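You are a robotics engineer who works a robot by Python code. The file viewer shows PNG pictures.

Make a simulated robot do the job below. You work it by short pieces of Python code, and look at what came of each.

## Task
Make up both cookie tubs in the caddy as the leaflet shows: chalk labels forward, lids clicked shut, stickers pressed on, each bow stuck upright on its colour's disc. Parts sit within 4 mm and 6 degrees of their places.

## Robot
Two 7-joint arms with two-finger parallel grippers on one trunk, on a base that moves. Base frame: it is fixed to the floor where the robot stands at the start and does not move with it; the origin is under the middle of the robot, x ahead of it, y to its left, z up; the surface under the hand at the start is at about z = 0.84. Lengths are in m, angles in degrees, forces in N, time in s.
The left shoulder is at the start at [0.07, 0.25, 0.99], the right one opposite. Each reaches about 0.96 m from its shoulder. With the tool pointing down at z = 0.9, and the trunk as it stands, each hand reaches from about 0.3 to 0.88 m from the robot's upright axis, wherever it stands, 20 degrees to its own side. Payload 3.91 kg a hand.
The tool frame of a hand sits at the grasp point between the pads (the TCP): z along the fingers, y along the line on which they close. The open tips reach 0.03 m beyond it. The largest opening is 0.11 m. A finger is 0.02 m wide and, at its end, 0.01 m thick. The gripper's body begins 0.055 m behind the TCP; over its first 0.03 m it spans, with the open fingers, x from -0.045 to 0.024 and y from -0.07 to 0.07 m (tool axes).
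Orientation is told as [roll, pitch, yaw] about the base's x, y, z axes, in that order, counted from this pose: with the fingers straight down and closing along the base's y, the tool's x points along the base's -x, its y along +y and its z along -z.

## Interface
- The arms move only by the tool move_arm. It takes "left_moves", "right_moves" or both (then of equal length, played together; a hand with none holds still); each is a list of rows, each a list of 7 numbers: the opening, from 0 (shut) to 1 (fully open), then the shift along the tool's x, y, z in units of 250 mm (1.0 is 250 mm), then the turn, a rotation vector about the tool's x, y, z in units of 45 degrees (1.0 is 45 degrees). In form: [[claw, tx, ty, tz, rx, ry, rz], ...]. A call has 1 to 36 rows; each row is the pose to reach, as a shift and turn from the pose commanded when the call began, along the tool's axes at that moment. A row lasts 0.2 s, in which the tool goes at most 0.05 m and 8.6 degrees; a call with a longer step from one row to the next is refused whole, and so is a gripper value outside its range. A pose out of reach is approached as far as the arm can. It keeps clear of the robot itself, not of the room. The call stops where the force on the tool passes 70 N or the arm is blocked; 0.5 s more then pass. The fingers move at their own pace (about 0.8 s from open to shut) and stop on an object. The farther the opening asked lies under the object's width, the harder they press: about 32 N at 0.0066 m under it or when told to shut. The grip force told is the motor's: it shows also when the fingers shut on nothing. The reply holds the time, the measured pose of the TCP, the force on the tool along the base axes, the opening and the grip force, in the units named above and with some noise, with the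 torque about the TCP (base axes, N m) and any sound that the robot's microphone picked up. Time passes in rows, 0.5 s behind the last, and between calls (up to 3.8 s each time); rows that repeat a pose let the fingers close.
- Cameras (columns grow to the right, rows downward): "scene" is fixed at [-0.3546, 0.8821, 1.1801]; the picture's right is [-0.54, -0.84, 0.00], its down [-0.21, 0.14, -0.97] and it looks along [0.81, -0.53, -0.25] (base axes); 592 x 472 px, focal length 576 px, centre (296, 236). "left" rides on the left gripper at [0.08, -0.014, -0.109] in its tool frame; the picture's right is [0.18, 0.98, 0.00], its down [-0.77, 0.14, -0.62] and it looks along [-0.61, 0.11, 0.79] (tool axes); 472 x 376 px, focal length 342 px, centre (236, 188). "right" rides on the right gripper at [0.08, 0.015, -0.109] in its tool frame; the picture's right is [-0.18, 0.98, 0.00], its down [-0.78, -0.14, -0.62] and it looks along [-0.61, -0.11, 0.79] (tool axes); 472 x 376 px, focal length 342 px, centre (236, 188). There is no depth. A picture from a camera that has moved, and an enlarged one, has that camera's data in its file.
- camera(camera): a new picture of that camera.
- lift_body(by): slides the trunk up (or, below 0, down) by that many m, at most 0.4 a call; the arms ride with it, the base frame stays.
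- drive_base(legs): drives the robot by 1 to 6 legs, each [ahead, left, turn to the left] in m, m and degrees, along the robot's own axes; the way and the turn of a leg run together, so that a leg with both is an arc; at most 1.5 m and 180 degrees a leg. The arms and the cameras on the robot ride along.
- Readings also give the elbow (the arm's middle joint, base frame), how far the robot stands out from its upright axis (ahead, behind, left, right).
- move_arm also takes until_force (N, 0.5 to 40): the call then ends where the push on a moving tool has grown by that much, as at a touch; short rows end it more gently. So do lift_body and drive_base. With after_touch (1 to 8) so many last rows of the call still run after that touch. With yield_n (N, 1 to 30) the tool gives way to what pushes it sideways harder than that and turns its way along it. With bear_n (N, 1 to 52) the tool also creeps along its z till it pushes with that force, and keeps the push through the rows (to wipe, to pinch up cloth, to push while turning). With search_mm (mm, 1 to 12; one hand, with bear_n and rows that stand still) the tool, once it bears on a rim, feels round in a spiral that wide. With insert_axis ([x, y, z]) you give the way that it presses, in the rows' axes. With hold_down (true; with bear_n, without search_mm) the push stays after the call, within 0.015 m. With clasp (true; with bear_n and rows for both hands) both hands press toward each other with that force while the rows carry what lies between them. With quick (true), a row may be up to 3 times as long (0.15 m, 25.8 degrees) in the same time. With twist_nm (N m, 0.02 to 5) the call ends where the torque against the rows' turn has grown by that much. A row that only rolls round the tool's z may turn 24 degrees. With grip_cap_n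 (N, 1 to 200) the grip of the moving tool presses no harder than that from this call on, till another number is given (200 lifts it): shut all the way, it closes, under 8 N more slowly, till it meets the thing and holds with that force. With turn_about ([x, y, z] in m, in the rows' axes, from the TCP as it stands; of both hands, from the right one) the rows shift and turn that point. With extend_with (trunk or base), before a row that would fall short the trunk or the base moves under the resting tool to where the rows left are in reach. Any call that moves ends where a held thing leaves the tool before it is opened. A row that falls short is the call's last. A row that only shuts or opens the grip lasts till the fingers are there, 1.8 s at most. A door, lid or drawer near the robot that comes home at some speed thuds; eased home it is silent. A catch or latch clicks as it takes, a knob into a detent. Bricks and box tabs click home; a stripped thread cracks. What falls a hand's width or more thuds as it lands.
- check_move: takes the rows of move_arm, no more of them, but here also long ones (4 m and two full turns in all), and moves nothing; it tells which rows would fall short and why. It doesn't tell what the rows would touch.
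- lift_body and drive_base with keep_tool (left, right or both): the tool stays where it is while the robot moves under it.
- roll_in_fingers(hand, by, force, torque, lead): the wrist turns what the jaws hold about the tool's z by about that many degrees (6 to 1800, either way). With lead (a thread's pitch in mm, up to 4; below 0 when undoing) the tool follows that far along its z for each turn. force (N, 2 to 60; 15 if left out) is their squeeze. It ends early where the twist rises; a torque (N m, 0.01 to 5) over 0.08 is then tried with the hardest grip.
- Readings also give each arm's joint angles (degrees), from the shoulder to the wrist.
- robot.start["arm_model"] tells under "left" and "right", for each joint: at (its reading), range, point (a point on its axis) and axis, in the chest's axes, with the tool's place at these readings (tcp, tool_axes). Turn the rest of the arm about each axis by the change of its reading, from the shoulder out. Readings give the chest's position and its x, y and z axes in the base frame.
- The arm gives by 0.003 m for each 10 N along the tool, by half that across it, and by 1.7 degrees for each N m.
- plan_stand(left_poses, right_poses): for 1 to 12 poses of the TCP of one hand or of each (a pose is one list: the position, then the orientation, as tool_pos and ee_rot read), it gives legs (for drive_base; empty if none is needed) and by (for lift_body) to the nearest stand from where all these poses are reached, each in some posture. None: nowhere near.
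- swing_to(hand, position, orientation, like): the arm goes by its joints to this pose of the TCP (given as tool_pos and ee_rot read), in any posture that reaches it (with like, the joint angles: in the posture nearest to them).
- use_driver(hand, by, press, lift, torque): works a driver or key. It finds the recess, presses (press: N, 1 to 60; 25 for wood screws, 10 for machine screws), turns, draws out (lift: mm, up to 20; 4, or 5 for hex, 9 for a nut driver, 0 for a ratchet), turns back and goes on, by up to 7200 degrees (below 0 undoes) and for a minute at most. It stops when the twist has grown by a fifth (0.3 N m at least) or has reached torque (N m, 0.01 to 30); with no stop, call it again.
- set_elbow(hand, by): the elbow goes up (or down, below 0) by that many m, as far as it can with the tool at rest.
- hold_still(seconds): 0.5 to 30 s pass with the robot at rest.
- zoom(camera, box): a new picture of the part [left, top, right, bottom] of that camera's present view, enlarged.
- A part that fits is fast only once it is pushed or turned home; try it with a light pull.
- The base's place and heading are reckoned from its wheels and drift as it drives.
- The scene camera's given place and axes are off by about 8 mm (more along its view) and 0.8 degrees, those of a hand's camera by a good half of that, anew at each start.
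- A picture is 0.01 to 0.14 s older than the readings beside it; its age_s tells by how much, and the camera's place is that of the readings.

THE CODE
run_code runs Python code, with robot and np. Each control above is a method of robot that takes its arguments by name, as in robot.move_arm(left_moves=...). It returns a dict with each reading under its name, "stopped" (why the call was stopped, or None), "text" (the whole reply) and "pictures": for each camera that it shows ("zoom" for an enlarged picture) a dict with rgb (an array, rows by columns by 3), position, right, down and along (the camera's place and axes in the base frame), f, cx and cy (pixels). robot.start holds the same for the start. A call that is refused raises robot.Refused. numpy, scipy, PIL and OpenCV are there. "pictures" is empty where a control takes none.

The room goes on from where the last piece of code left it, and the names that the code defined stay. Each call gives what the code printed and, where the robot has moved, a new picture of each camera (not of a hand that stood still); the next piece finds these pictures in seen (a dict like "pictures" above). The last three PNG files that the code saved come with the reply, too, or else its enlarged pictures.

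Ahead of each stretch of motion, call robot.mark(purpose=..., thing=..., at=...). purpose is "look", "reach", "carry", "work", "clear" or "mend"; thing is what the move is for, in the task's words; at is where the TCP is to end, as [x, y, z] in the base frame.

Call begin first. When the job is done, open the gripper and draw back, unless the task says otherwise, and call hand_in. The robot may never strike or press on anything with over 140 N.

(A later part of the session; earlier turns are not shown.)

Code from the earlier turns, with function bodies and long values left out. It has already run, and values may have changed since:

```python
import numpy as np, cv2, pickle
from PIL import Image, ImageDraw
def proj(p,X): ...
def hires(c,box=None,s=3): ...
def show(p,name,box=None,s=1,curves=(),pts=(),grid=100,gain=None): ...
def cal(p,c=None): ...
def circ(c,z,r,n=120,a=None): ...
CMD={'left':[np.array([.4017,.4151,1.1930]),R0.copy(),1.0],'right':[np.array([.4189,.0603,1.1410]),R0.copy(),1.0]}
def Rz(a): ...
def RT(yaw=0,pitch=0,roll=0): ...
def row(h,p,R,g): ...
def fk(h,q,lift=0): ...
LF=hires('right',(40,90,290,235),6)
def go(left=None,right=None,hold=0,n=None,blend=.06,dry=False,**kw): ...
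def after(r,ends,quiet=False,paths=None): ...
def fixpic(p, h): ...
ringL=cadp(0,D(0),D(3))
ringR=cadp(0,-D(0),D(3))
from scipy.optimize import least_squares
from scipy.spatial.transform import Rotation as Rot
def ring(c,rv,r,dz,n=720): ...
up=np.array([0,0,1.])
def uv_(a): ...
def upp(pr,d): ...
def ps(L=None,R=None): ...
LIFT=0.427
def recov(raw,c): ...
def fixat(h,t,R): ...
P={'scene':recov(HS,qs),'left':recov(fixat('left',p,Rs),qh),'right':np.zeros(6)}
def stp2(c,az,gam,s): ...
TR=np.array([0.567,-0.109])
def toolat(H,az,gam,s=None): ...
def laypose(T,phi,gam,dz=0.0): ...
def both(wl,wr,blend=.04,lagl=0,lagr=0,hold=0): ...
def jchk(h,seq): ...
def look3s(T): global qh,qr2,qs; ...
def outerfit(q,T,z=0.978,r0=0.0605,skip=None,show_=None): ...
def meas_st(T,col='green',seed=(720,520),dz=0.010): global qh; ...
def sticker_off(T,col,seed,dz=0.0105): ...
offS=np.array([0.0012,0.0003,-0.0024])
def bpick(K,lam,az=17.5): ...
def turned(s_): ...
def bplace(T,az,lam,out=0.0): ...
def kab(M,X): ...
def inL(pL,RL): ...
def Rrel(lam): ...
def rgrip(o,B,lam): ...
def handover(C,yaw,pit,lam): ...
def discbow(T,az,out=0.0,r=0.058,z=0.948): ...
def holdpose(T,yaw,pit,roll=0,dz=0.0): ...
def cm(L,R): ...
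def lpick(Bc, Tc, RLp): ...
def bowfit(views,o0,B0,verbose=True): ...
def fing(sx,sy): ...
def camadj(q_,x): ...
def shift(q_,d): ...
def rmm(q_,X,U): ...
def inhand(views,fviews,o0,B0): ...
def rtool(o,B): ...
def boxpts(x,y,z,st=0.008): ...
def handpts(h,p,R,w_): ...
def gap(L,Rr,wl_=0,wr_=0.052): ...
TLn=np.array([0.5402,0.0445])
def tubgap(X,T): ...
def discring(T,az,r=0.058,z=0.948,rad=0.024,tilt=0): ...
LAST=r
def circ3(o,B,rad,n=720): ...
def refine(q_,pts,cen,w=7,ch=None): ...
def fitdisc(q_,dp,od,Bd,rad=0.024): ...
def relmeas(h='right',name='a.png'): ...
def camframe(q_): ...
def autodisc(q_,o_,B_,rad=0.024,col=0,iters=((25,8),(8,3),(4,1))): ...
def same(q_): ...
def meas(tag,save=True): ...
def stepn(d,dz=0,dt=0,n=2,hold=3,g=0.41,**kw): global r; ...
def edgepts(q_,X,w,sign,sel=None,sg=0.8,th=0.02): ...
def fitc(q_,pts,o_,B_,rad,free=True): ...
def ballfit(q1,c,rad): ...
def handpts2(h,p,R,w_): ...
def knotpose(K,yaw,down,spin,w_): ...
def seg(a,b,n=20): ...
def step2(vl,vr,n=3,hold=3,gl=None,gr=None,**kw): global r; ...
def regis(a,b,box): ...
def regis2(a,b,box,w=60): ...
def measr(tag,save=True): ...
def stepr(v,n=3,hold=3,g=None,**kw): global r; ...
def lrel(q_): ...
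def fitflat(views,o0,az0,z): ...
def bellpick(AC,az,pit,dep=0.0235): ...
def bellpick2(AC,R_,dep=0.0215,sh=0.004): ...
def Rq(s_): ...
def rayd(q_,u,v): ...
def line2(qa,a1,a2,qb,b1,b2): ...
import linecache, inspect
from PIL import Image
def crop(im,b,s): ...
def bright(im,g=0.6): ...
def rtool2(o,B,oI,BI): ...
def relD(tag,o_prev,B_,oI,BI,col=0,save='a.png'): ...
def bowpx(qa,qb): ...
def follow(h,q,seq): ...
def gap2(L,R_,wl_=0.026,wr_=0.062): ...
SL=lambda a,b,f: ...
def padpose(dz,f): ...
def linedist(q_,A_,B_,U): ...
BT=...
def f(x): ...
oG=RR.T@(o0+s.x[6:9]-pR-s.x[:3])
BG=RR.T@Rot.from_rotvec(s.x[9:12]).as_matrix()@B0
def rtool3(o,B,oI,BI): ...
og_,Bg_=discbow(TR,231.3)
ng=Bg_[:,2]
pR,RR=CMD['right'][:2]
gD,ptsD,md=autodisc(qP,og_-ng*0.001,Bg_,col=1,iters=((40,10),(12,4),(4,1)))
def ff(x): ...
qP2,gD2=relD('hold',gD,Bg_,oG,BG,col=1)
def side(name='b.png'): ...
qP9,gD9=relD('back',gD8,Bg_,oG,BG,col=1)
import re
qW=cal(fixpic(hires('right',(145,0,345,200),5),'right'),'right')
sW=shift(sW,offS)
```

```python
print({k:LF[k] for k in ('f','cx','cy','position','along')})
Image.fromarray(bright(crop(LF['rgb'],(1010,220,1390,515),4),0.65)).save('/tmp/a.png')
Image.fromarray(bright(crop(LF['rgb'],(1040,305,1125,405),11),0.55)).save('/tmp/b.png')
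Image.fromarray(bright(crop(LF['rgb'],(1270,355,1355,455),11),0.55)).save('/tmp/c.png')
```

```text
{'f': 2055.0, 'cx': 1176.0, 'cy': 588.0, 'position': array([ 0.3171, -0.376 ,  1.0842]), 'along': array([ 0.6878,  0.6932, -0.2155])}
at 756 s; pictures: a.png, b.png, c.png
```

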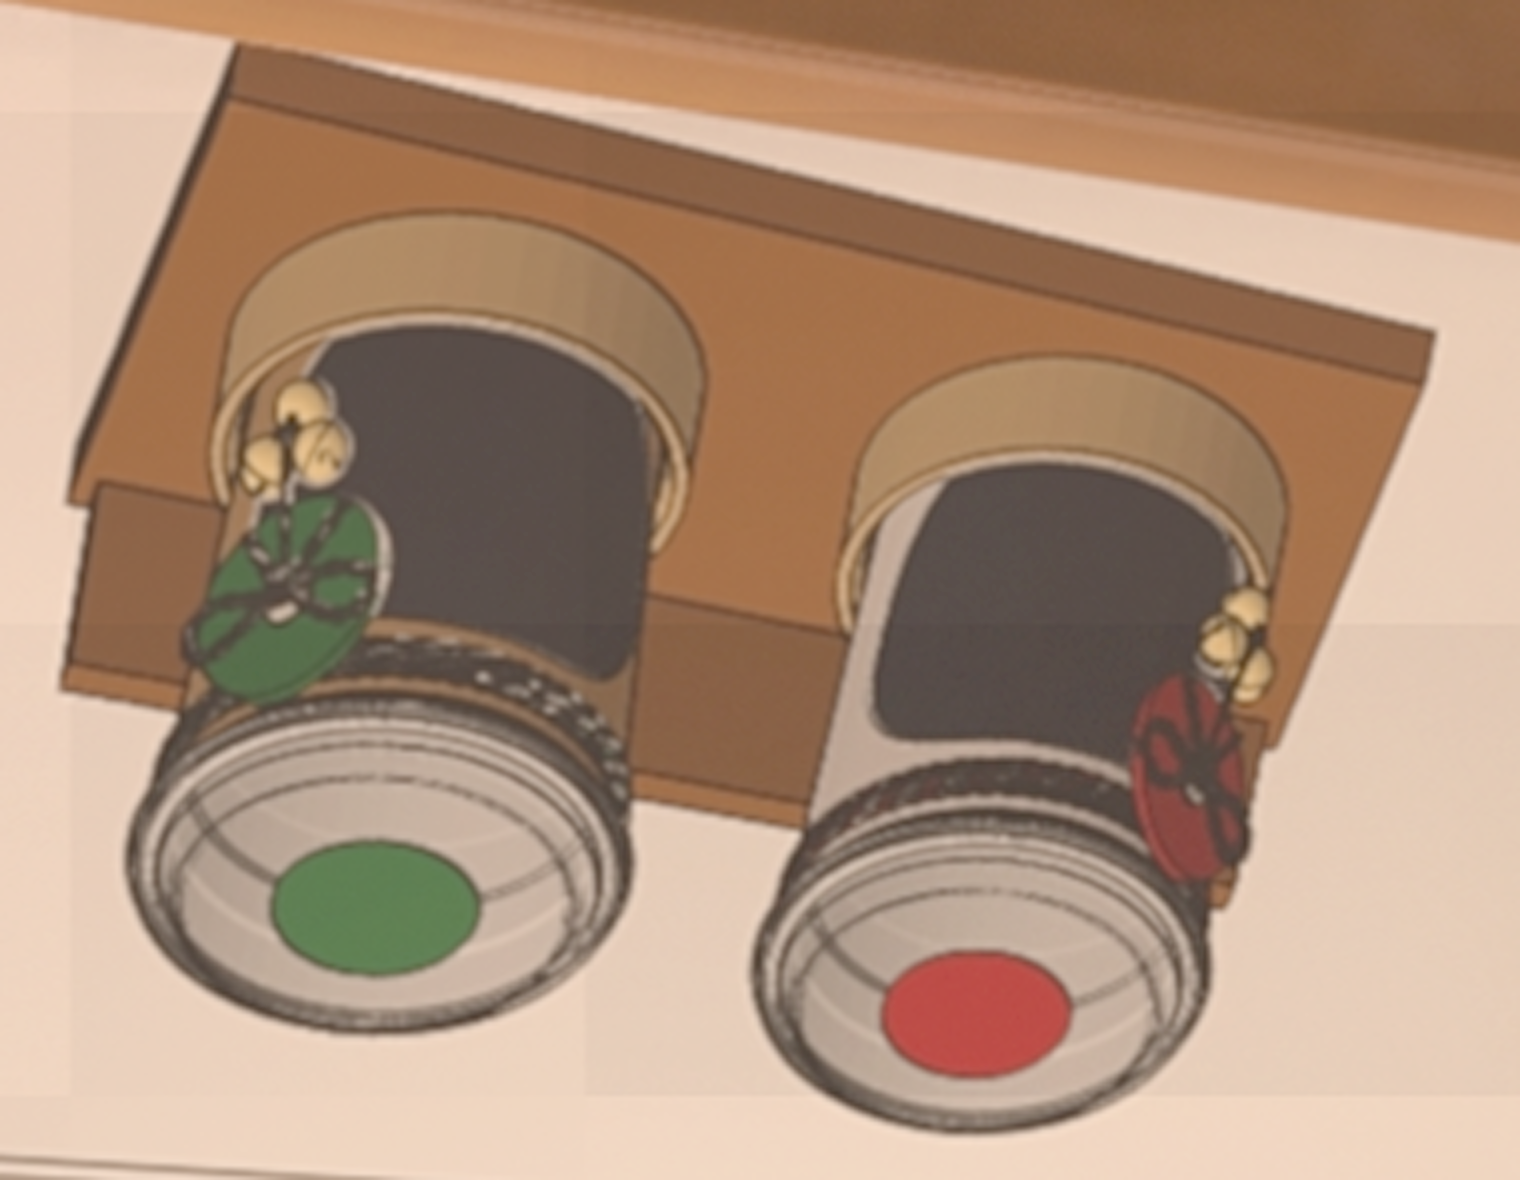

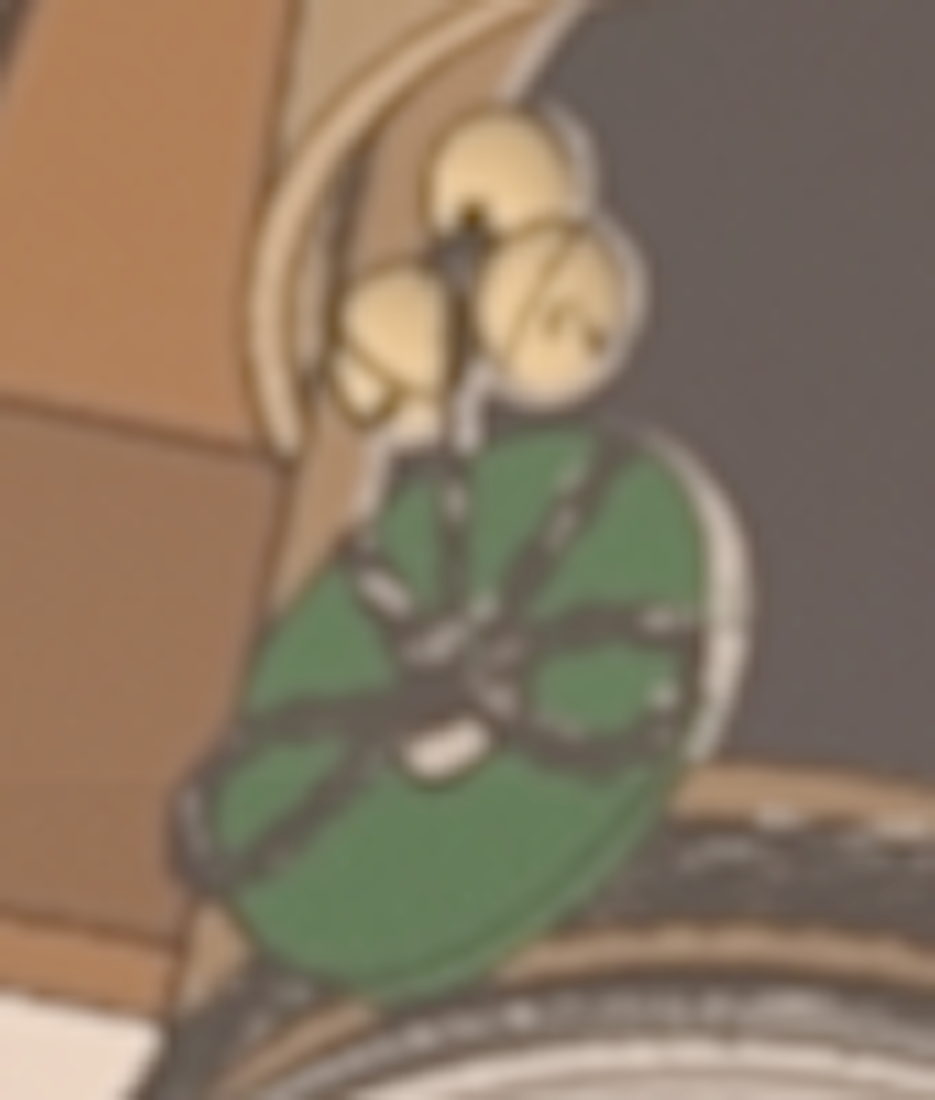

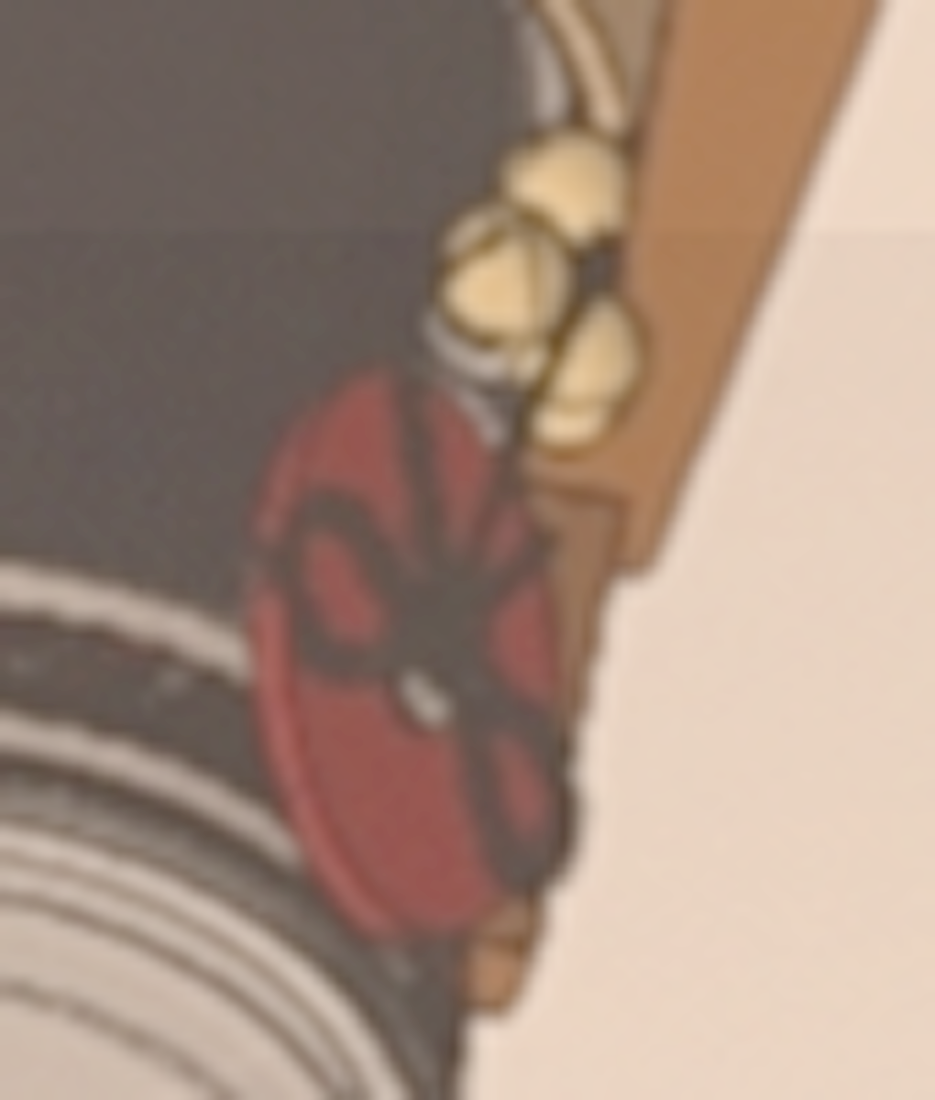

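```python
A4=lambda L_:np.array(L_,float)/4+[1010,220]
Gb=lambda L_:np.array(L_,float)/11+[1040,305]
Rb_=lambda L_:np.array(L_,float)/11+[1270,355]
# caddy frame, mm: x forward (to the viewer), y toward the green tub, z up from the caddy floor
cG_,cR2=np.array([0,77.6,0.]),np.array([0,-77.6,0.])
def hc(c,z,r_,n=240):
    a=np.linspace(0,2*np.pi,n,endpoint=False);return np.c_[c[0]+r_*np.cos(a),c[1]+r_*np.sin(a),np.full(n,z)]
def dfr(c,az,rad,z):
    n_=uv_(az);return c+n_*rad+up*z,np.c_[up,np.cross(n_,up),n_]
circs=[(hc(cG_,0,55.5),A4([(233,322),(300,243),(440,210),(580,235),(680,312),(707,375)])),(hc(cR2,0,55.5),A4([(862,465),(930,388),(1060,355),(1180,380),(1265,447),(1289,510)])),
 (hc(cG_,25.4,55.5),A4([(210,455),(260,362),(420,310),(560,335),(660,400),(692,465),(670,535)])),(hc(cR2,25.4,55.5),A4([(838,585),(890,497),(1040,448),(1170,475),(1250,540)])),
 (hc(cG_,133.4,24.5),A4([(271,908),(300,860),(378,840),(455,862),(482,910),(450,958),(375,976),(300,956)])),(hc(cR2,133.4,24.5),A4([(881,1013),(910,968),(978,949),(1048,970),(1073,1015),(1045,1060),(975,1078),(908,1059)]))]
dG=Gb([(240,710),(270,632),(343,550),(500,432),(600,425),(668,452),(704,530),(704,600),(655,775),(580,872),(480,946),(380,978),(290,968),(232,905)])
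dRd=Rb_([(283,600),(292,700),(322,810),(385,915),(440,937),(500,915),(565,660),(553,590),(470,410),(420,372),(375,378),(315,440)])
bG={'B':Gb([(502,178)])[0],'n':Gb([(555,312)])[0],'f':Gb([(403,350)])[0]};bR={'B':Rb_([(570,195)])[0],'n':Rb_([(505,280)])[0],'f':Rb_([(575,375)])[0]}
def prj(x,X):
    M=x[:8].reshape(2,4);Xh=np.c_[X,np.ones(len(X))];return (Xh@M.T)/(1+X@x[8:11]*1e-3)[:,None]+[1200,380]
def cd(x,X,U):
    C_=prj(x,X);out=[]
    for p_ in U:
        i=np.argmin(((C_-p_)**2).sum(1));t_=C_[(i+1)%len(C_)]-C_[i-1];t_/=np.linalg.norm(t_);out.append((p_-C_[i])@np.array([-t_[1],t_[0]]))
    return np.array(out)
def bells(o,B,d,sg,hh=7.3):
    B2=B@Rz(np.degrees(d[2]));o2=o+B@np.array([d[0],d[1],0])
    return np.array([o2+B2@np.array(v_) for v_ in ([-41.9,0,hh],[-29.8,sg*6.8,hh],[-29.8,-sg*6.8,hh])])
def fL(x,hh=7.3):
    out=[cd(x,X,U) for X,U in circs]
    for c,az,U,b,d,sg in ((cG_,x[11],dG,bG,x[15:18],1),(cR2,x[12],dRd,bR,x[18:21],-1)):
        o,B=dfr(c,az,x[13],x[14]);out.append(cd(x,circ3(o,B,24.,240),U))
        out.append(((prj(x,bells(o,B,d,sg,hh))-np.array([b['B'],b['n'],b['f']])).ravel()))
    out.append([(x[13]-58)/2,(x[14]-91)/3]);return np.concatenate(out)
# first guess from centres
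Xs=np.array([cG_,cR2,cG_+[0,0,133.4],cR2+[0,0,133.4],cG_+[55.5,0,0],cR2+[55.5,0,0]]);Us=A4([(468,360),(1075,497),(376,908),(977,1014),(520,215),(1130,362)])-[1200,380]
M0=np.linalg.lstsq(np.c_[Xs,np.ones(6)],Us,rcond=None)[0].T
x0=np.r_[M0.ravel(),0,0,0,42,-42,58,91,np.zeros(6)]
for hh in (7.3,9.0):
    s_=least_squares(lambda x:fL(x,hh),x0,loss='soft_l1',f_scale=.5,x_scale='jac')
    sd=np.sqrt(np.diag(np.linalg.pinv(s_.jac.T@s_.jac)))*np.std(s_.fun)
    print(hh,'rms',np.std(s_.fun).round(2),'az',s_.x[11:13].round(1),'r,z',s_.x[13:15].round(1),'green u,t,spin',s_.x[15:17].round(1),np.degrees(s_.x[17]).round(1),'red',s_.x[18:20].round(1),np.degrees(s_.x[20]).round(1),'sd',sd[11:].round(2))
x=s_.x
I=Image.fromarray(bright(crop(LF['rgb'],(1010,220,1390,515),4),0.65));d=ImageDraw.Draw(I)
cur=[X for X,U in circs]
for c,az,dd,sg in ((cG_,x[11],x[15:18],1),(cR2,x[12],x[18:21],-1)):
    o,B=dfr(c,az,x[13],x[14]);cur+=[circ3(o,B,24.,120),circ3(o+B[:,2]*.5,B,6.,40),bells(o,B,dd,sg,9.0),np.array([o+B@BT[k]*1e3 for k in('eL','eR','tL','tR')])]
for X in cur:
    for a,b in (prj(x,X)-[1010,220])*4: d.rectangle([a-1,b-1,a+1,b+1],fill=(0,255,255))
I.save('/tmp/a.png')
```

```text
7.3 rms 0.58 az [ 43.5 -43.4] r,z [58.  92.1] green u,t,spin [ 1.1 -0.9] -1.4 red [ 0.8 -2.1] -2.3 sd [1.13 1.17 0.8  0.8  0.61 1.96 0.05 0.69 2.17 0.06]
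9.0 rms 0.58 az [ 43.5 -43.4] r,z [57.9 92.1] green u,t,spin [2.5 0.3] -1.4 red [ 2.6 -4.1] -2.3 sd [1.13 1.17 0.8  0.8  0.62 1.97 0.05 0.7  2.18 0.06]
at 756 s; pictures: a.png
```

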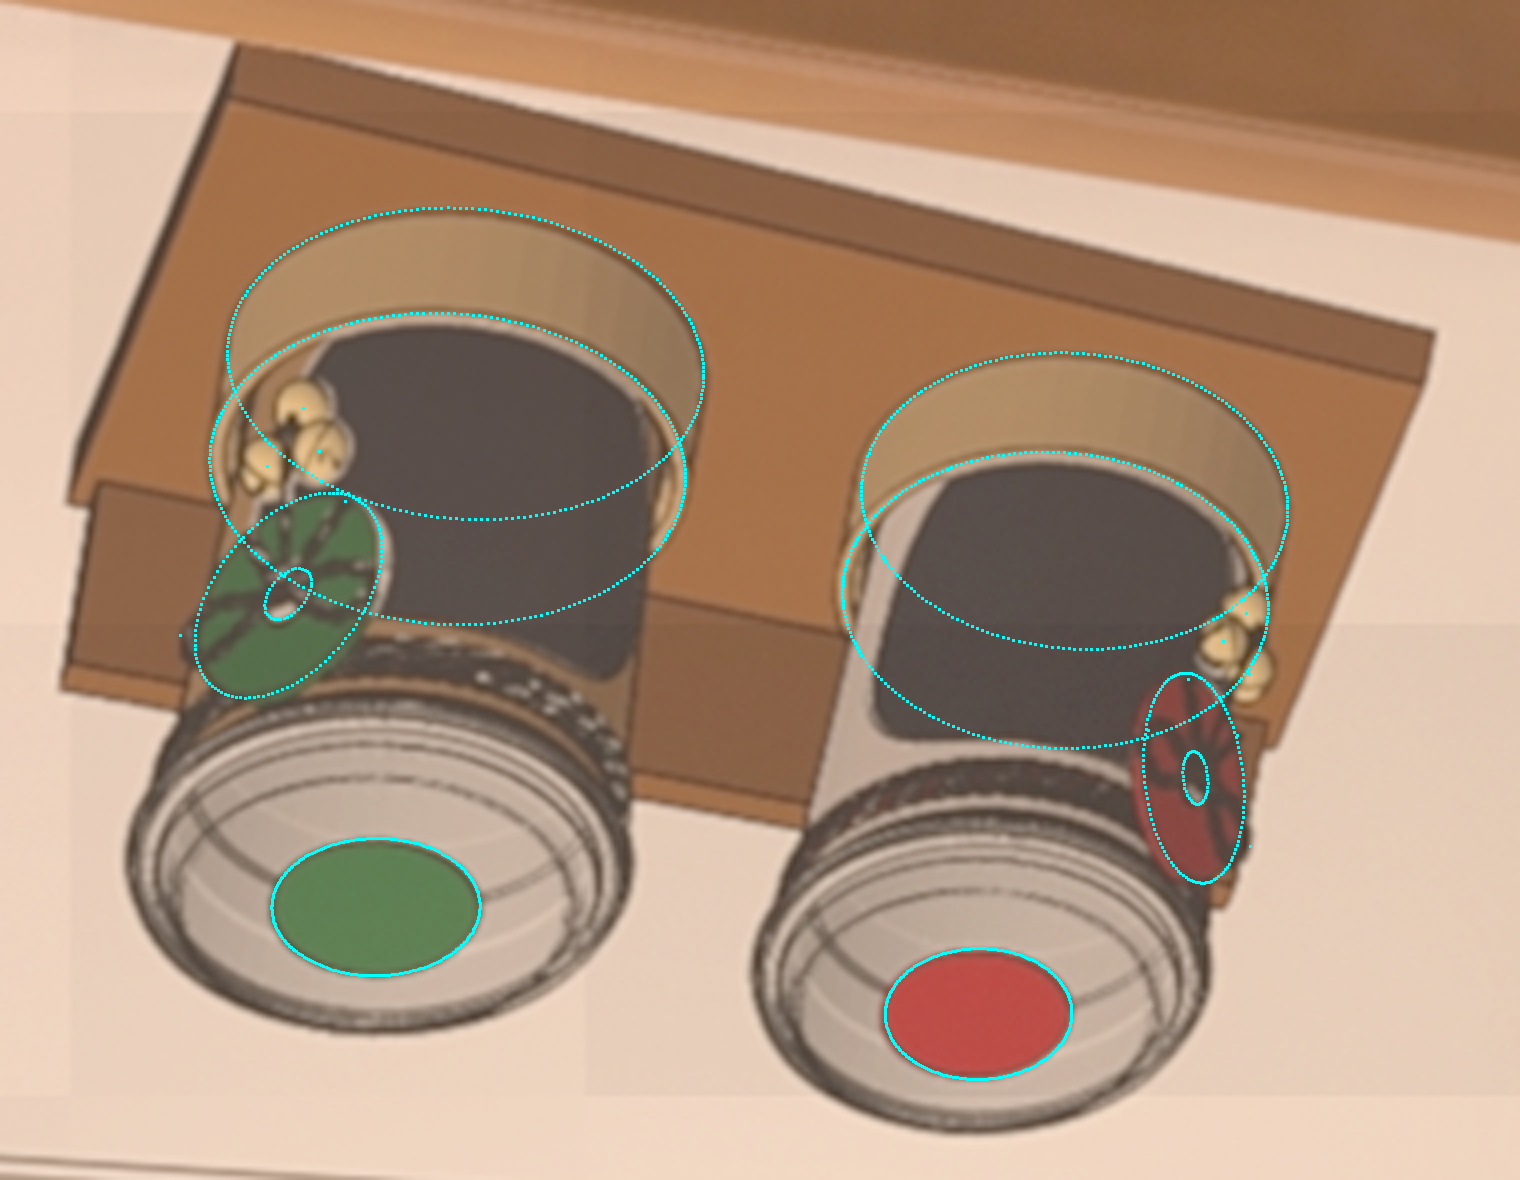

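```python
gDn=gD9.copy();print(gD,gD2,gD9)
gDr=gD+Bg_@np.array([0.0,0,-0.0015])      # at rest, lid not held
bellB=gDr+Bg_@BT['B']
def shelf(A,slope,top=True,gap_=0.002,rr=0.0035):
    R_=RT(A+180,90-slope) if top else RT(A,-(90-slope))
    nx=R_[:,0] if top else -R_[:,0]
    cpt=bellB-nx*(0.007+gap_)+ng*rr
    return cpt-nx*0.0096-R_[:,2]*0.022,R_
qL0=np.array(LAST['left_joint angles'])
Rpose=rtool3(gDr,Bg_,oG,BG)
pl0,Rl0=CMD['left'][:2]
for A in (-25,-39,-50):
    S_=shelf(A,17)
    print(A,np.round(S_[0],4),'rot',np.round(Rot.from_matrix(Rl0.T@S_[1]).as_rotvec(degrees=True)))
    mid_=np.array([0.42,0.0,1.03])
    seq=[(pl0+up*.04+(mid_-pl0-up*.04)*f,SL(Rl0,S_[1],f*0.6)) for f in np.linspace(0.1,1,6)]+[(mid_+(S_[0]-mid_)*f,SL(Rl0,S_[1],0.6+0.4*f)) for f in np.linspace(0.2,1,5)]
    q_,o=follow('left',qL0,seq)
    for x in o[1::3]+o[-1:]: print('  ',x)
    X=handpts2('left',*S_,0.0);print('  low',X[:,2].min().round(4),'gap',round(gap2(S_,Rpose,0,0.05),4))
```

```text
[ 0.5311 -0.1552  0.9462] [ 0.5321 -0.1548  0.9471] [ 0.5335 -0.1534  0.9462]
-25 [ 0.5013 -0.1513  0.893 ] rot [-48.  61. 119.]
   ([61, 19, -86, 99, 55, -68, -24], np.float64(0.0), 42, [0.41, 0.36, 1.23])
   ([47, 23, -87, 120, 14, -87, -47], np.float64(0.0), 24, [0.35, 0.39, 1.16])
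   ([16, 15, -70, 108, -28, -68, -93], np.float64(0.0), 36, [0.18, 0.33, 1.04])
   ([22, 5, -79, 77, -55, -46, -89], np.float64(0.0), 28, [0.22, 0.26, 1.05])
   ([22, 5, -79, 77, -55, -46, -89], np.float64(0.0), 28, [0.22, 0.26, 1.05])
  low 0.866 gap 0.0077
-39 [ 0.5047 -0.1458  0.893 ] rot [-53.  50. 131.]
   ([59, 19, -84, 100, 53, -67, -27], np.float64(0.0), 42, [0.4, 0.36, 1.22])
   ([36, 25, -77, 121, 9, -79, -61], np.float64(0.0), 23, [0.29, 0.4, 1.12])
   ([22, 21, -75, 110, -22, -58, -92], np.float64(0.0), 34, [0.22, 0.38, 1.07])
   ([25, 10, -79, 79, -54, -31, -90], np.float64(0.0), 33, [0.24, 0.3, 1.06])
   ([25, 10, -79, 79, -54, -31, -90], np.float64(0.0), 33, [0.24, 0.3, 1.06])
  low 0.866 gap 0.0116
-50 [ 0.5083 -0.1422  0.893 ] rot [-57.  40. 140.]
   ([58, 20, -83, 101, 53, -66, -29], np.float64(0.0), 43, [0.4, 0.37, 1.22])
   ([33, 27, -74, 122, 10, -72, -68], np.float64(0.0), 22, [0.27, 0.42, 1.11])
   ([26, 26, -78, 110, -17, -47, -92], np.float64(0.0), 34, [0.24, 0.4, 1.09])
   ([28, 13, -80, 79, -55, -19, -88], np.float64(0.0), 36, [0.26, 0.32, 1.07])
   ([28, 13, -80, 79, -55, -19, -88], np.float64(0.0), 36, [0.26, 0.32, 1.07])
  low 0.866 gap 0.0159
at 756 s; pictures: none, as the robot has not moved
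```

```python
S_=shelf(-44,17,gap_=0.0045)
cr_=CMD['right'][0].copy()
pRG,RRG=Rpose
wl=[(pl0+up*0.035,Rl0,0.0,0.55),(np.array([0.47,-0.01,1.075]),SL(Rl0,S_[1],0.3),0.0,1.0),(np.array([0.405,-0.035,1.01]),SL(Rl0,S_[1],0.7),0.0,1.0),(S_[0]-S_[1][:,2]*0.07+ng*0.012+up*0.008,S_[1],0.0,0.9),(S_[0],S_[1],0.0,0.45)]
wr=[(cr_+ng*0.012,RR,0.37,0.3),(cr_+ng*0.03,RR,0.37,0.3)]
rows,sl,sr=both(wl,wr,blend=0.025,hold=1)
print([round(float(gap2(a[:2],b[:2],0,0.05)),3) for a,b in zip(sl,sr)])
def tubgap2(X,T):
    rr=np.where(X[:,2]>0.97,0.0605,np.where(X[:,2]<0.8825,0.0555,0.057));d=np.hypot(X[:,0]-T[0],X[:,1]-T[1])-rr;dz=X[:,2]-0.99
    return np.where((d>0)&(dz>0),np.hypot(d,dz),np.maximum(d,dz)).min()
print('tubs L',[round(float(min(tubgap2(handpts2('left',b[0],b[1],0),T) for T in (TLn,TR))),3) for b in sl])
print('low',[round(float(handpts2('left',b[0],b[1],0)[:,2].min()),3) for b in sl])
q_,o=follow('left',qL0,[x[:2] for x in sl[::2]]);print([x[2] for x in o]);print(o[-1])
pts_=fk('left',q_,LIFT)[2];print(np.round(pts_,3))
```

```text
29 min dist 0.089 every row is in reach
[0.044, 0.062, 0.072, 0.083, 0.085, 0.088, 0.096, 0.101, 0.101, 0.099, 0.094, 0.09, 0.091, 0.092, 0.093, 0.091, 0.088, 0.084, 0.079, 0.067, 0.057, 0.046, 0.037, 0.03, 0.031, 0.032, 0.033, 0.031, 0.031]
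tubs L [-0.003, 0.015, 0.026, 0.03, 0.036, 0.048, 0.051, 0.053, 0.052, 0.051, 0.05, 0.05, 0.052, 0.056, 0.062, 0.066, 0.072, 0.072, 0.06, 0.05, 0.044, 0.039, 0.032, 0.023, 0.013, 0.005, -0.001, -0.005, -0.005]
low [0.987, 1.005, 1.016, 1.02, 1.025, 1.03, 1.035, 1.038, 1.036, 1.031, 1.023, 1.015, 1.007, 1.0, 0.992, 0.984, 0.972, 0.957, 0.943, 0.93, 0.918, 0.907, 0.898, 0.889, 0.88, 0.873, 0.867, 0.864, 0.864]
[38, 40, 42, 31, 24, 22, 21, 22, 24, 31, 39, 44, 40, 36, 35]
([26, 12, -80, 79, -54, -25, -89], np.float64(0.0), 35, [0.25, 0.31, 1.06])
[[ 0.071  0.173  1.417]
 [ 0.071  0.249  1.417]
 [ 0.122  0.273  1.311]
 [ 0.247  0.31   1.063]
 [ 0.293  0.211  1.014]
 [ 0.375 -0.017  0.946]
 [ 0.413 -0.054  0.93 ]]
at 756 s; pictures: scene
```

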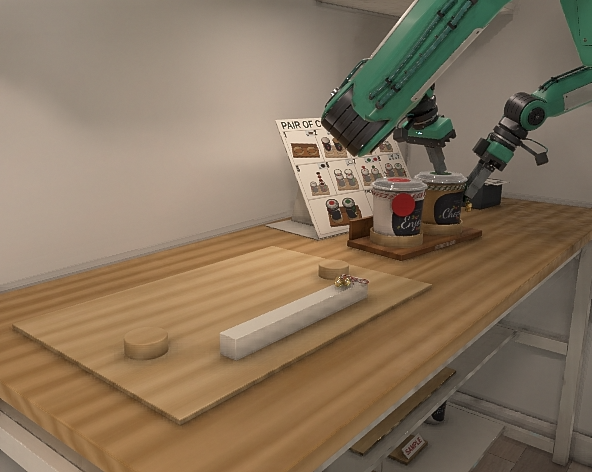

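```python
def tubgap3(X,T):
    z=X[:,2];rr=np.where(z>0.96,0.0605,np.where(z<0.8835,0.0555,0.0475+(z-0.856)*0.0573));d=np.hypot(X[:,0]-T[0],X[:,1]-T[1])-rr;dz=z-0.99
    g_=np.where((d>0)&(dz>0),np.hypot(d,dz),np.maximum(d,dz));i=g_.argmin();return g_[i],X[i]
for A in (-44,-39,-34,-30):
    S_=shelf(A,17,gap_=0.004,rr=0.0035);X=handpts2('left',*S_,0)
    g1,x1=tubgap3(X,ringR);g2,x2=tubgap3(X,ringL)
    print(A,round(g1,4),np.round(S_[1].T@(x1-S_[0]),3),round(g2,4),round(gap2(S_,Rpose,0,0.05),4))
```

```text
-44 -0.0004 [-0.01  -0.018  0.   ] 0.0341 0.0149
-39 0.0026 [-0.01  -0.018 -0.   ] 0.0449 0.0126
-34 0.0027 [-0.   -0.01  0.03] 0.0545 0.0113
-30 0.0027 [-0.   -0.01  0.03] 0.0612 0.0098
at 756 s; pictures: none, as the robot has not moved
```

```python
S_=shelf(-36,17,gap_=0.004,rr=0.0035)
pS=S_[0]-S_[1][:,2]*0.014+ng*0.003
wl=[(pl0+up*0.035,Rl0,0.0,0.55),(np.array([0.47,-0.01,1.075]),SL(Rl0,S_[1],0.3),0.0,1.0),(np.array([0.40,-0.045,1.01]),SL(Rl0,S_[1],0.72),0.0,1.0),(S_[0]-S_[1][:,2]*0.07+ng*0.012+up*0.008,S_[1],0.0,0.9),(pS,S_[1],0.0,0.45)]
wr=[(cr_+ng*0.012,RR,0.37,0.3),(cr_+ng*0.028,RR,0.37,0.3)]
rows,sl,sr=both(wl,wr,blend=0.025,hold=1)
gs=[round(float(gap2(a[:2],b[:2],0,0.05)),3) for a,b in zip(sl,sr)];print(gs)
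tg=[round(float(min(tubgap3(handpts2('left',b[0],b[1],0),T)[0] for T in (ringL,ringR))),3) for b in sl];print(tg)
assert min(gs)>0.012 and min(tg[1:])>0.004
robot.mark(purpose='mend',thing='green bow: lifted clear, left fingers go under it as a guard',at=list(map(float,S_[0])))
r=after(robot.move_arm(**rows,grip_cap_n=13),{'left':sl[-1],'right':sr[-1]});print(r['left_elbow'])
qLs=cal(fixpic(hires('left',(120,40,360,250),4),'left'),'left')
show(qLs,'a.png',curves=[proj(qLs,circ(ringR,0.8815,0.0555)),proj(qLs,circ3(gDr,Bg_,0.024,90))],pts=proj(qLs,np.array([bellB,CMD['right'][0]+RR@(oG+BG@BT['B'])])))
qP=cal(fixpic(hires('right',(150,0,350,215),5),'right'),'right');show(qP,'b.png')
```

```text
28 min dist 0.088 every row is in reach
[0.044, 0.061, 0.071, 0.08, 0.083, 0.087, 0.096, 0.1, 0.099, 0.096, 0.084, 0.08, 0.082, 0.087, 0.087, 0.085, 0.082, 0.079, 0.073, 0.06, 0.051, 0.041, 0.03, 0.026, 0.03, 0.03, 0.028, 0.028]
[-0.003, 0.015, 0.026, 0.03, 0.036, 0.049, 0.051, 0.053, 0.053, 0.052, 0.052, 0.053, 0.056, 0.061, 0.068, 0.073, 0.079, 0.076, 0.066, 0.061, 0.055, 0.049, 0.042, 0.033, 0.022, 0.011, 0.008, 0.008]
left pos [ 0.489  -0.1404  0.8946] rot [-0.1, 72.7, 143.8] err mm [-1.7  0.6 -0.5] [ 0.2  0.2 -0.1] F [-0.7, -0.6, -0.4] T [0.0, 0.01, -0.02] open 0.0001 grip 12.8 q [53.6, 4.7, -123.2, 82.9, -37.3, -60.8, -60.9]
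right pos [ 0.5034 -0.1887  0.9705] rot [-0.6, -30.9, 50.0] err mm [-1.4 -0.8  2.7] [-0.4 -0.3 -0.1] F [0.1, -0.8, 0.2] T [0.0, -0.01, -0.03] open 0.0494 grip 11.9 q [60.1, 54.4, -99.0, 112.9, 44.4, -38.6, 25.4]
clock: 762.7 | left joints allow a turn about the tool's z of: [130.0, -350.0] | right joints allow a turn about the tool's z of: [220.0, -250.0] | stopped: None
[0.3851, 0.266, 1.1661]
at 763 s; pictures: scene, right, left, a.png, b.png
```

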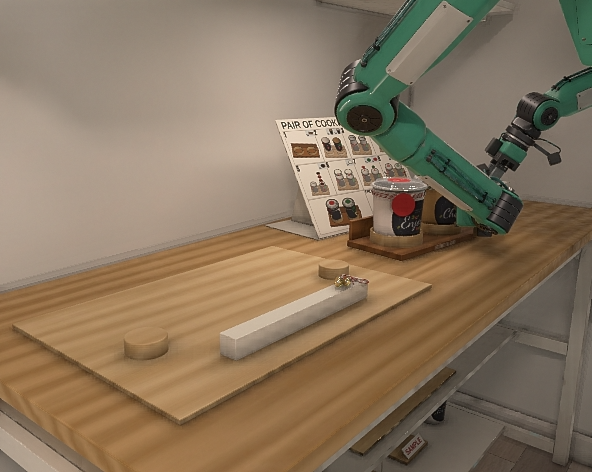

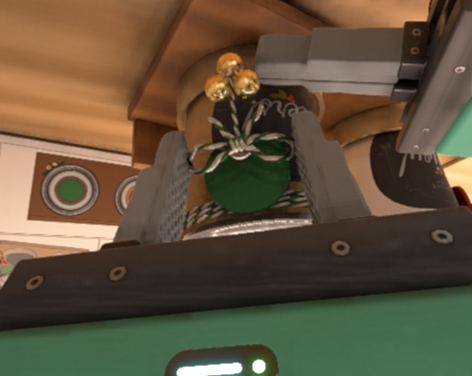

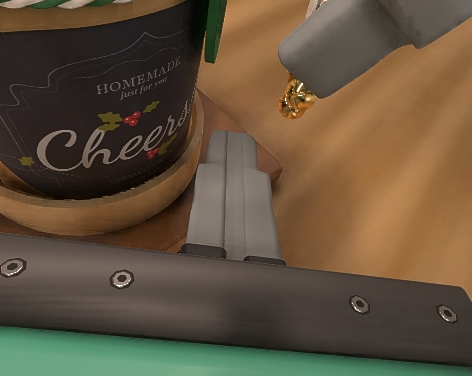

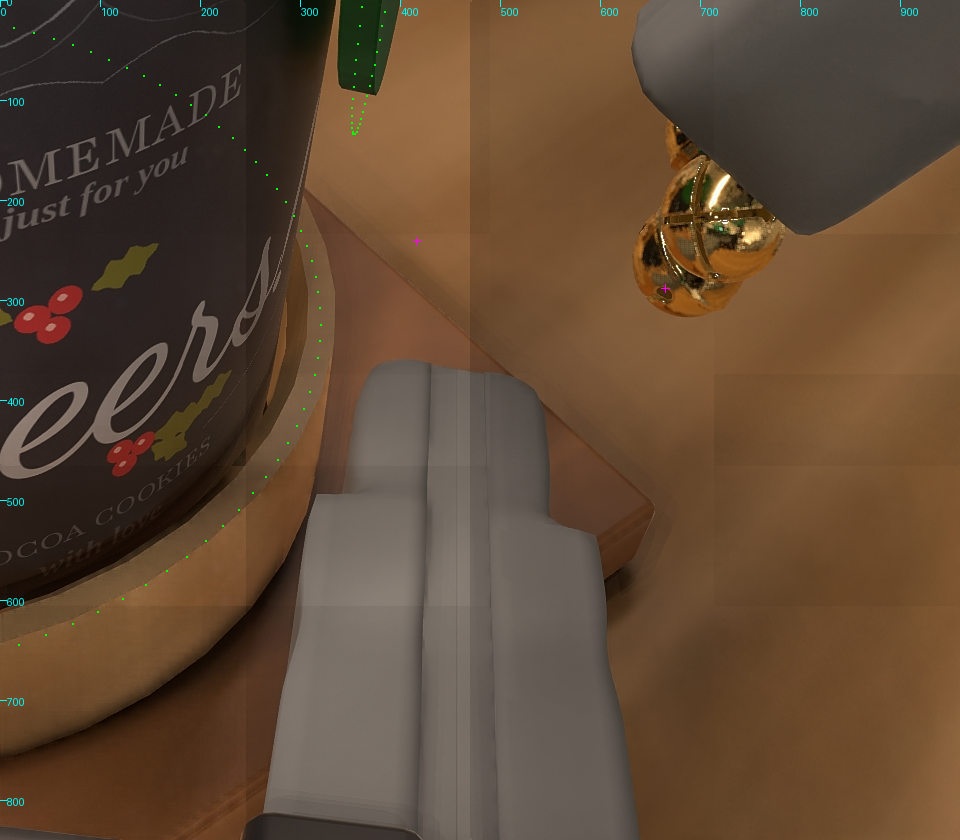

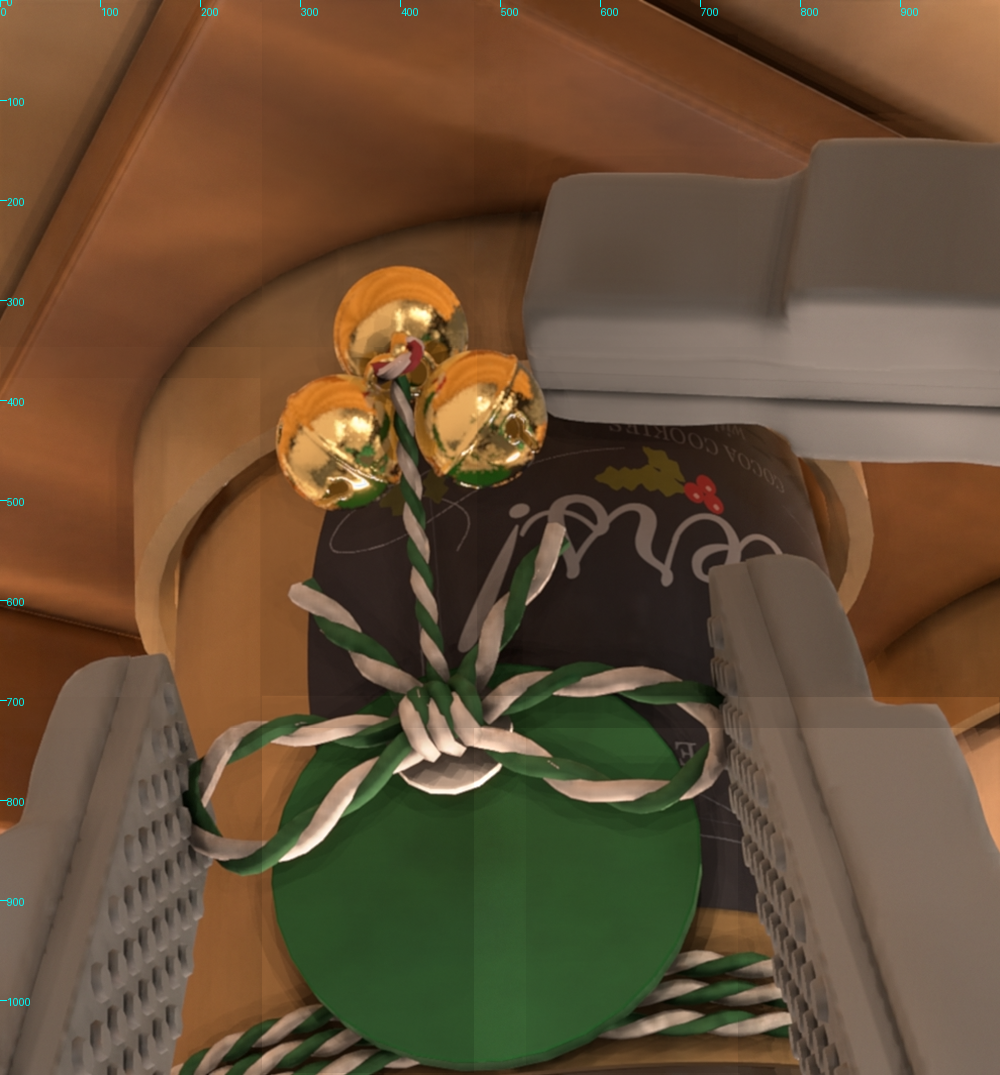

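```python
pL,RL=CMD['left'][:2];pR,RR=CMD['right'][:2]
oG2=oG+BG@np.array([0.0003,0,0.0009])
Bw=pR+RR@(oG2+BG@BT['B']);Aw=pR+RR@(oG2+BG@BT['A'])
tipL=pL+RL@np.array([0.0096,0,0.030]);stepL=pL+RL@np.array([0.0096,0.0105,0.0]);
print(proj(qLs,np.array([tipL,Bw,Aw])),proj(qP,np.array([tipL,Bw,Aw])))
def f(x):
    return np.r_[rmm(shift(qLs,x),[Bw,Aw],[(690,260),(724,217)])/0.3,rmm(qP,[tipL+x],[(537,372)])/0.5,x/0.004]
s=least_squares(f,np.zeros(3),x_scale=1e-3);dLR=s.x;print('left true - left told',Bg_.T@dLR*1e3,np.round(s.fun,1))
qP6=cal(fixpic(hires('right',(170,45,320,215),6),'right'),'right')
gDa,pts,md=autodisc(qP6,gDr,Bg_,col=1,iters=((30,10),(10,3),(4,1)));print(gDa,md,Bg_.T@(gDa-gDr)*1e3,'bow-disc',Bg_.T@(pR+RR@oG2-gDa)*1e3)
q_=shift(qLs,dLR)
show(q_,'a.png',curves=[proj(q_,circ(ringR,0.8815,0.0555)),proj(q_,circ3(gDa,Bg_,0.024,90))],pts=proj(q_,np.array([gDa+Bg_@BT['B'],Bw,Aw])))
```

```text
[[458.2327 369.4589]
 [674.6102 287.9733]
 [709.4008 243.9514]] [[512.8089 382.2183]
 [399.3413 332.0825]
 [479.0341 418.8408]]
left true - left told [-1.6747  2.8097 -1.126 ] [-0.4  0.7  0.4 -0.6  0.   0.  -0.4  0.7 -0.4]
[ 0.5329 -0.1552  0.9464] 1.1981861419491302 [ 0.201  -1.4246  0.324 ] bow-disc [ 0.2223  0.9935 28.6622]
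at 763 s; pictures: a.png
```

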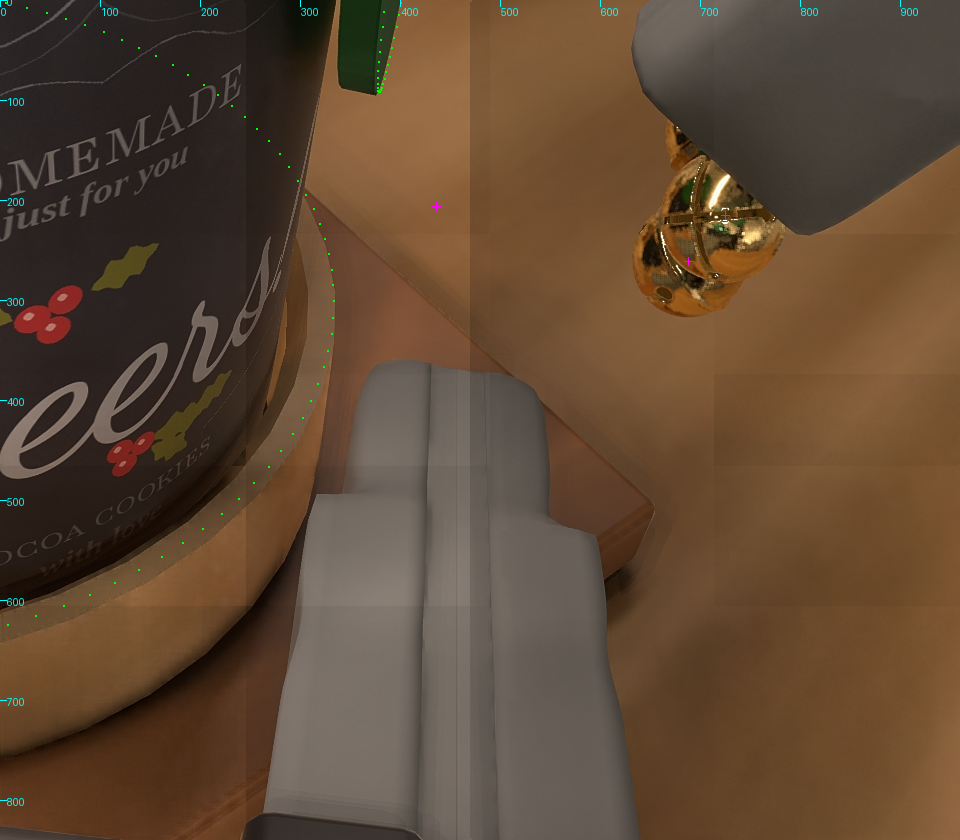

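```python
bellB=gDa+Bg_@BT['B']
S_=shelf(-36,17,gap_=0.003,rr=0.003);pS=S_[0]+S_[1][:,2]*0.002-dLR
print(tubgap3(handpts2('left',pS+dLR,S_[1],0),ringR)[0])
d_=Bg_.T@(pR+RR@oG2-gDa)
tgt=pR+Bg_@np.array([-d_[0],-d_[1],0.0095-d_[2]])
robot.mark(purpose='work',thing='green bow',at=list(map(float,tgt-ng*0.012)))
r=go(left=[(pS,S_[1],0.0,0.12)],right=[(tgt,RR,0.37,0.12)],hold=3)
qP2,gD2=relD('near',gDa,Bg_,oG2,BG,col=1)
def lview(name='b.png'):
    q_=hires('left',(170,0,330,200),5);show(q_,name);return q_
qL1=lview()
```

```text
0.0024755788253050665
left pos [ 0.5065 -0.1514  0.8916] rot [-0.1, 72.7, 143.8] err mm [-1.4 -0.2 -1.7] [ 0.2  0.2 -0.1] F [-0.8, 1.0, 0.5] T [-0.01, 0.0, -0.02] open 0.0001 grip 12.4 q [53.7, 3.2, -122.4, 79.4, -36.9, -58.4, -60.2]
right pos [ 0.5169 -0.1737  0.9711] rot [-0.6, -30.9, 50.0] err mm [-0.5 -0.1  3.3] [-0.4 -0.3 -0.1] F [0.4, 0.4, -0.6] T [-0.01, 0.01, -0.01] open 0.0494 grip 10.7 q [60.5, 51.8, -98.5, 111.0, 45.3, -39.5, 25.4]
clock: 764.6 | left joints allow a turn about the tool's z of: [130.0, -320.0] | right joints allow a turn about the tool's z of: [220.0, -250.0] | stopped: None
near FR [-0.35  0.29 -0.17] FL [ 0.  -0.1 -0.1] bow-disc [0.83 0.05 9.69] md 1.13 open 0.0494 10.7 []
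at 765 s; pictures: scene, right, left, a.png, b.png
```

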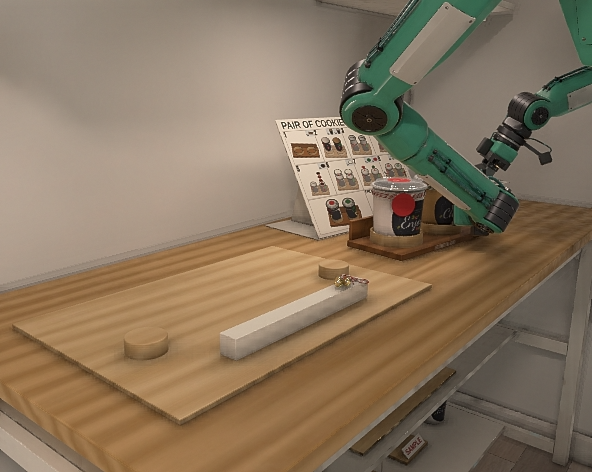

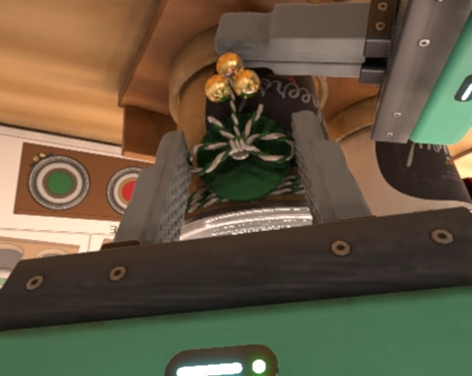

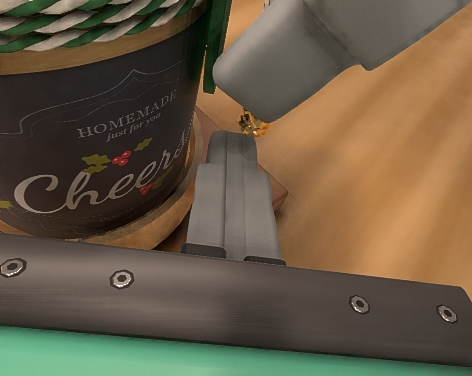

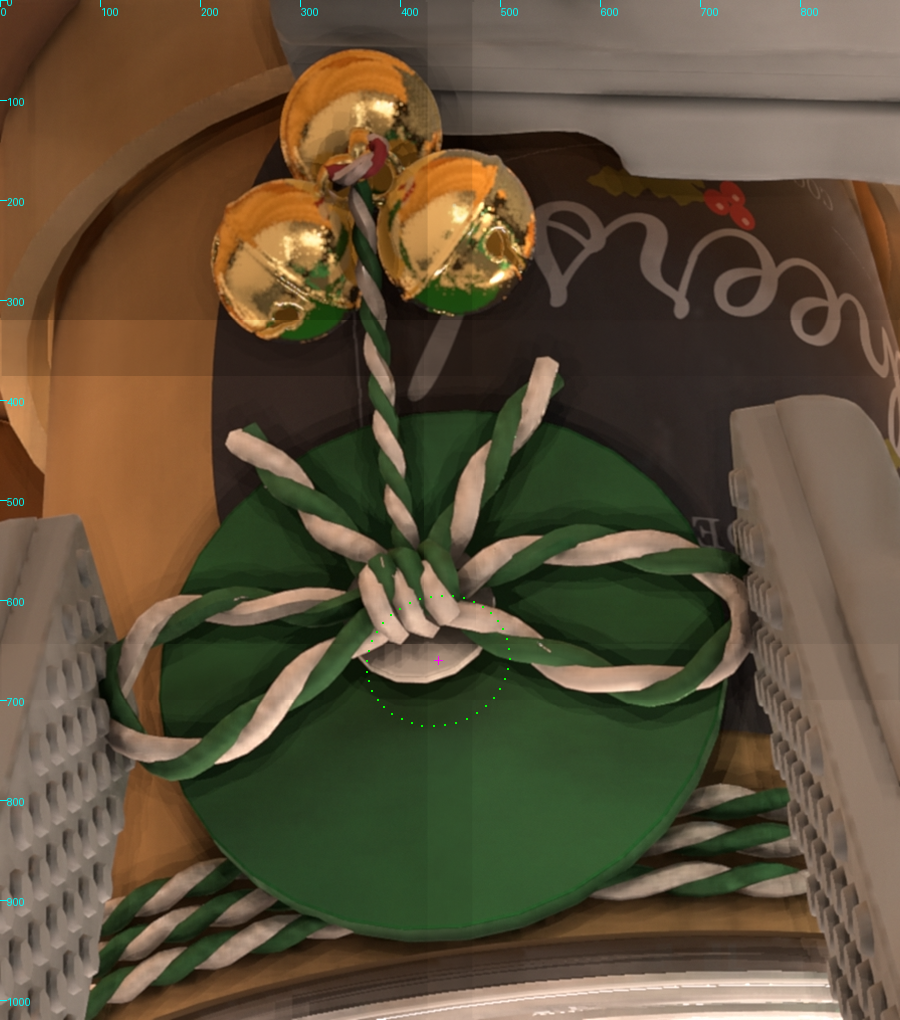

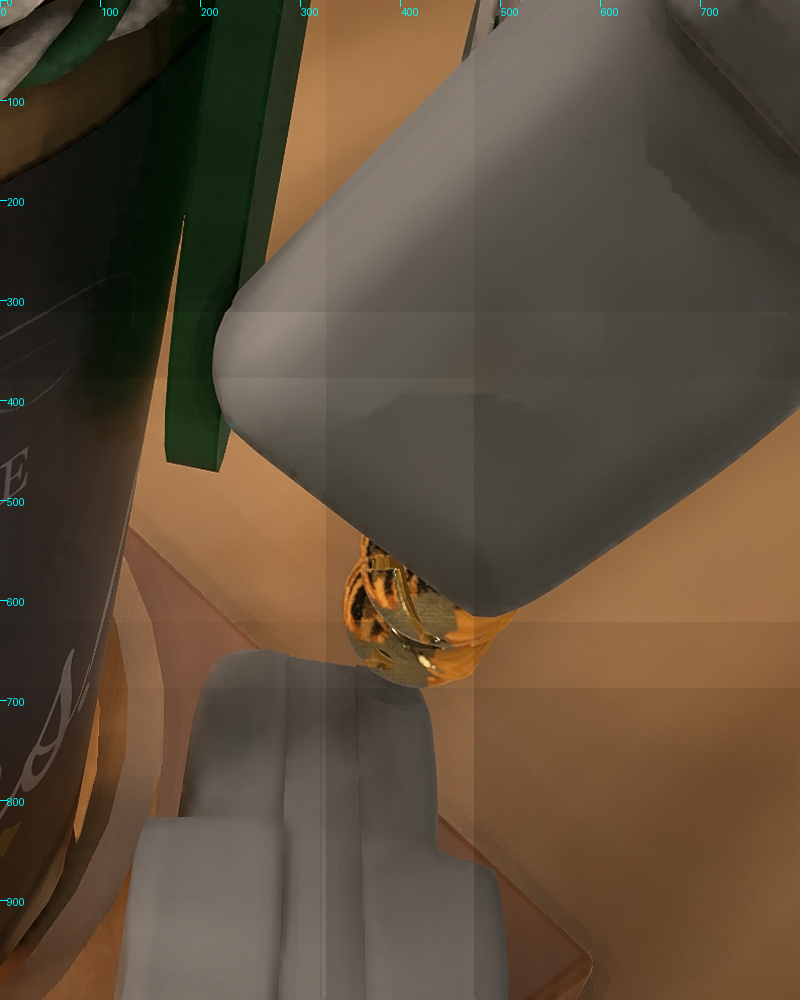

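```python
c=CMD['right'][0].copy()
sr=[(c+Bg_@np.array([-a,0,-b]),RR,0.37) for a,b in ((0.0006,0.0015),(0.001,0.004),(0.0012,0.0065),(0.0013,0.0085),(0.0013,0.0098))];sr+=[sr[-1]]*3
r=after(robot.move_arm(right_moves=[row('right',*x) for x in sr]),{'right':sr[-1]},quiet=True);CMD['right'][0]=sr[-1][0].copy()
qP3,gD3=relD('touch',gD2,Bg_,oG2,BG,col=1);qL2=lview()
```

```text
clock: 766.3 | right joints allow a turn about the tool's z of: [220.0, -250.0] | stopped: None
touch FR [-0.28  0.07 -0.18] FL [-0.4 -0.1 -0. ] bow-disc [-0.2   0.71  1.65] md 0.41 open 0.0494 10.5 []
at 766 s; pictures: scene, right, a.png, b.png
```

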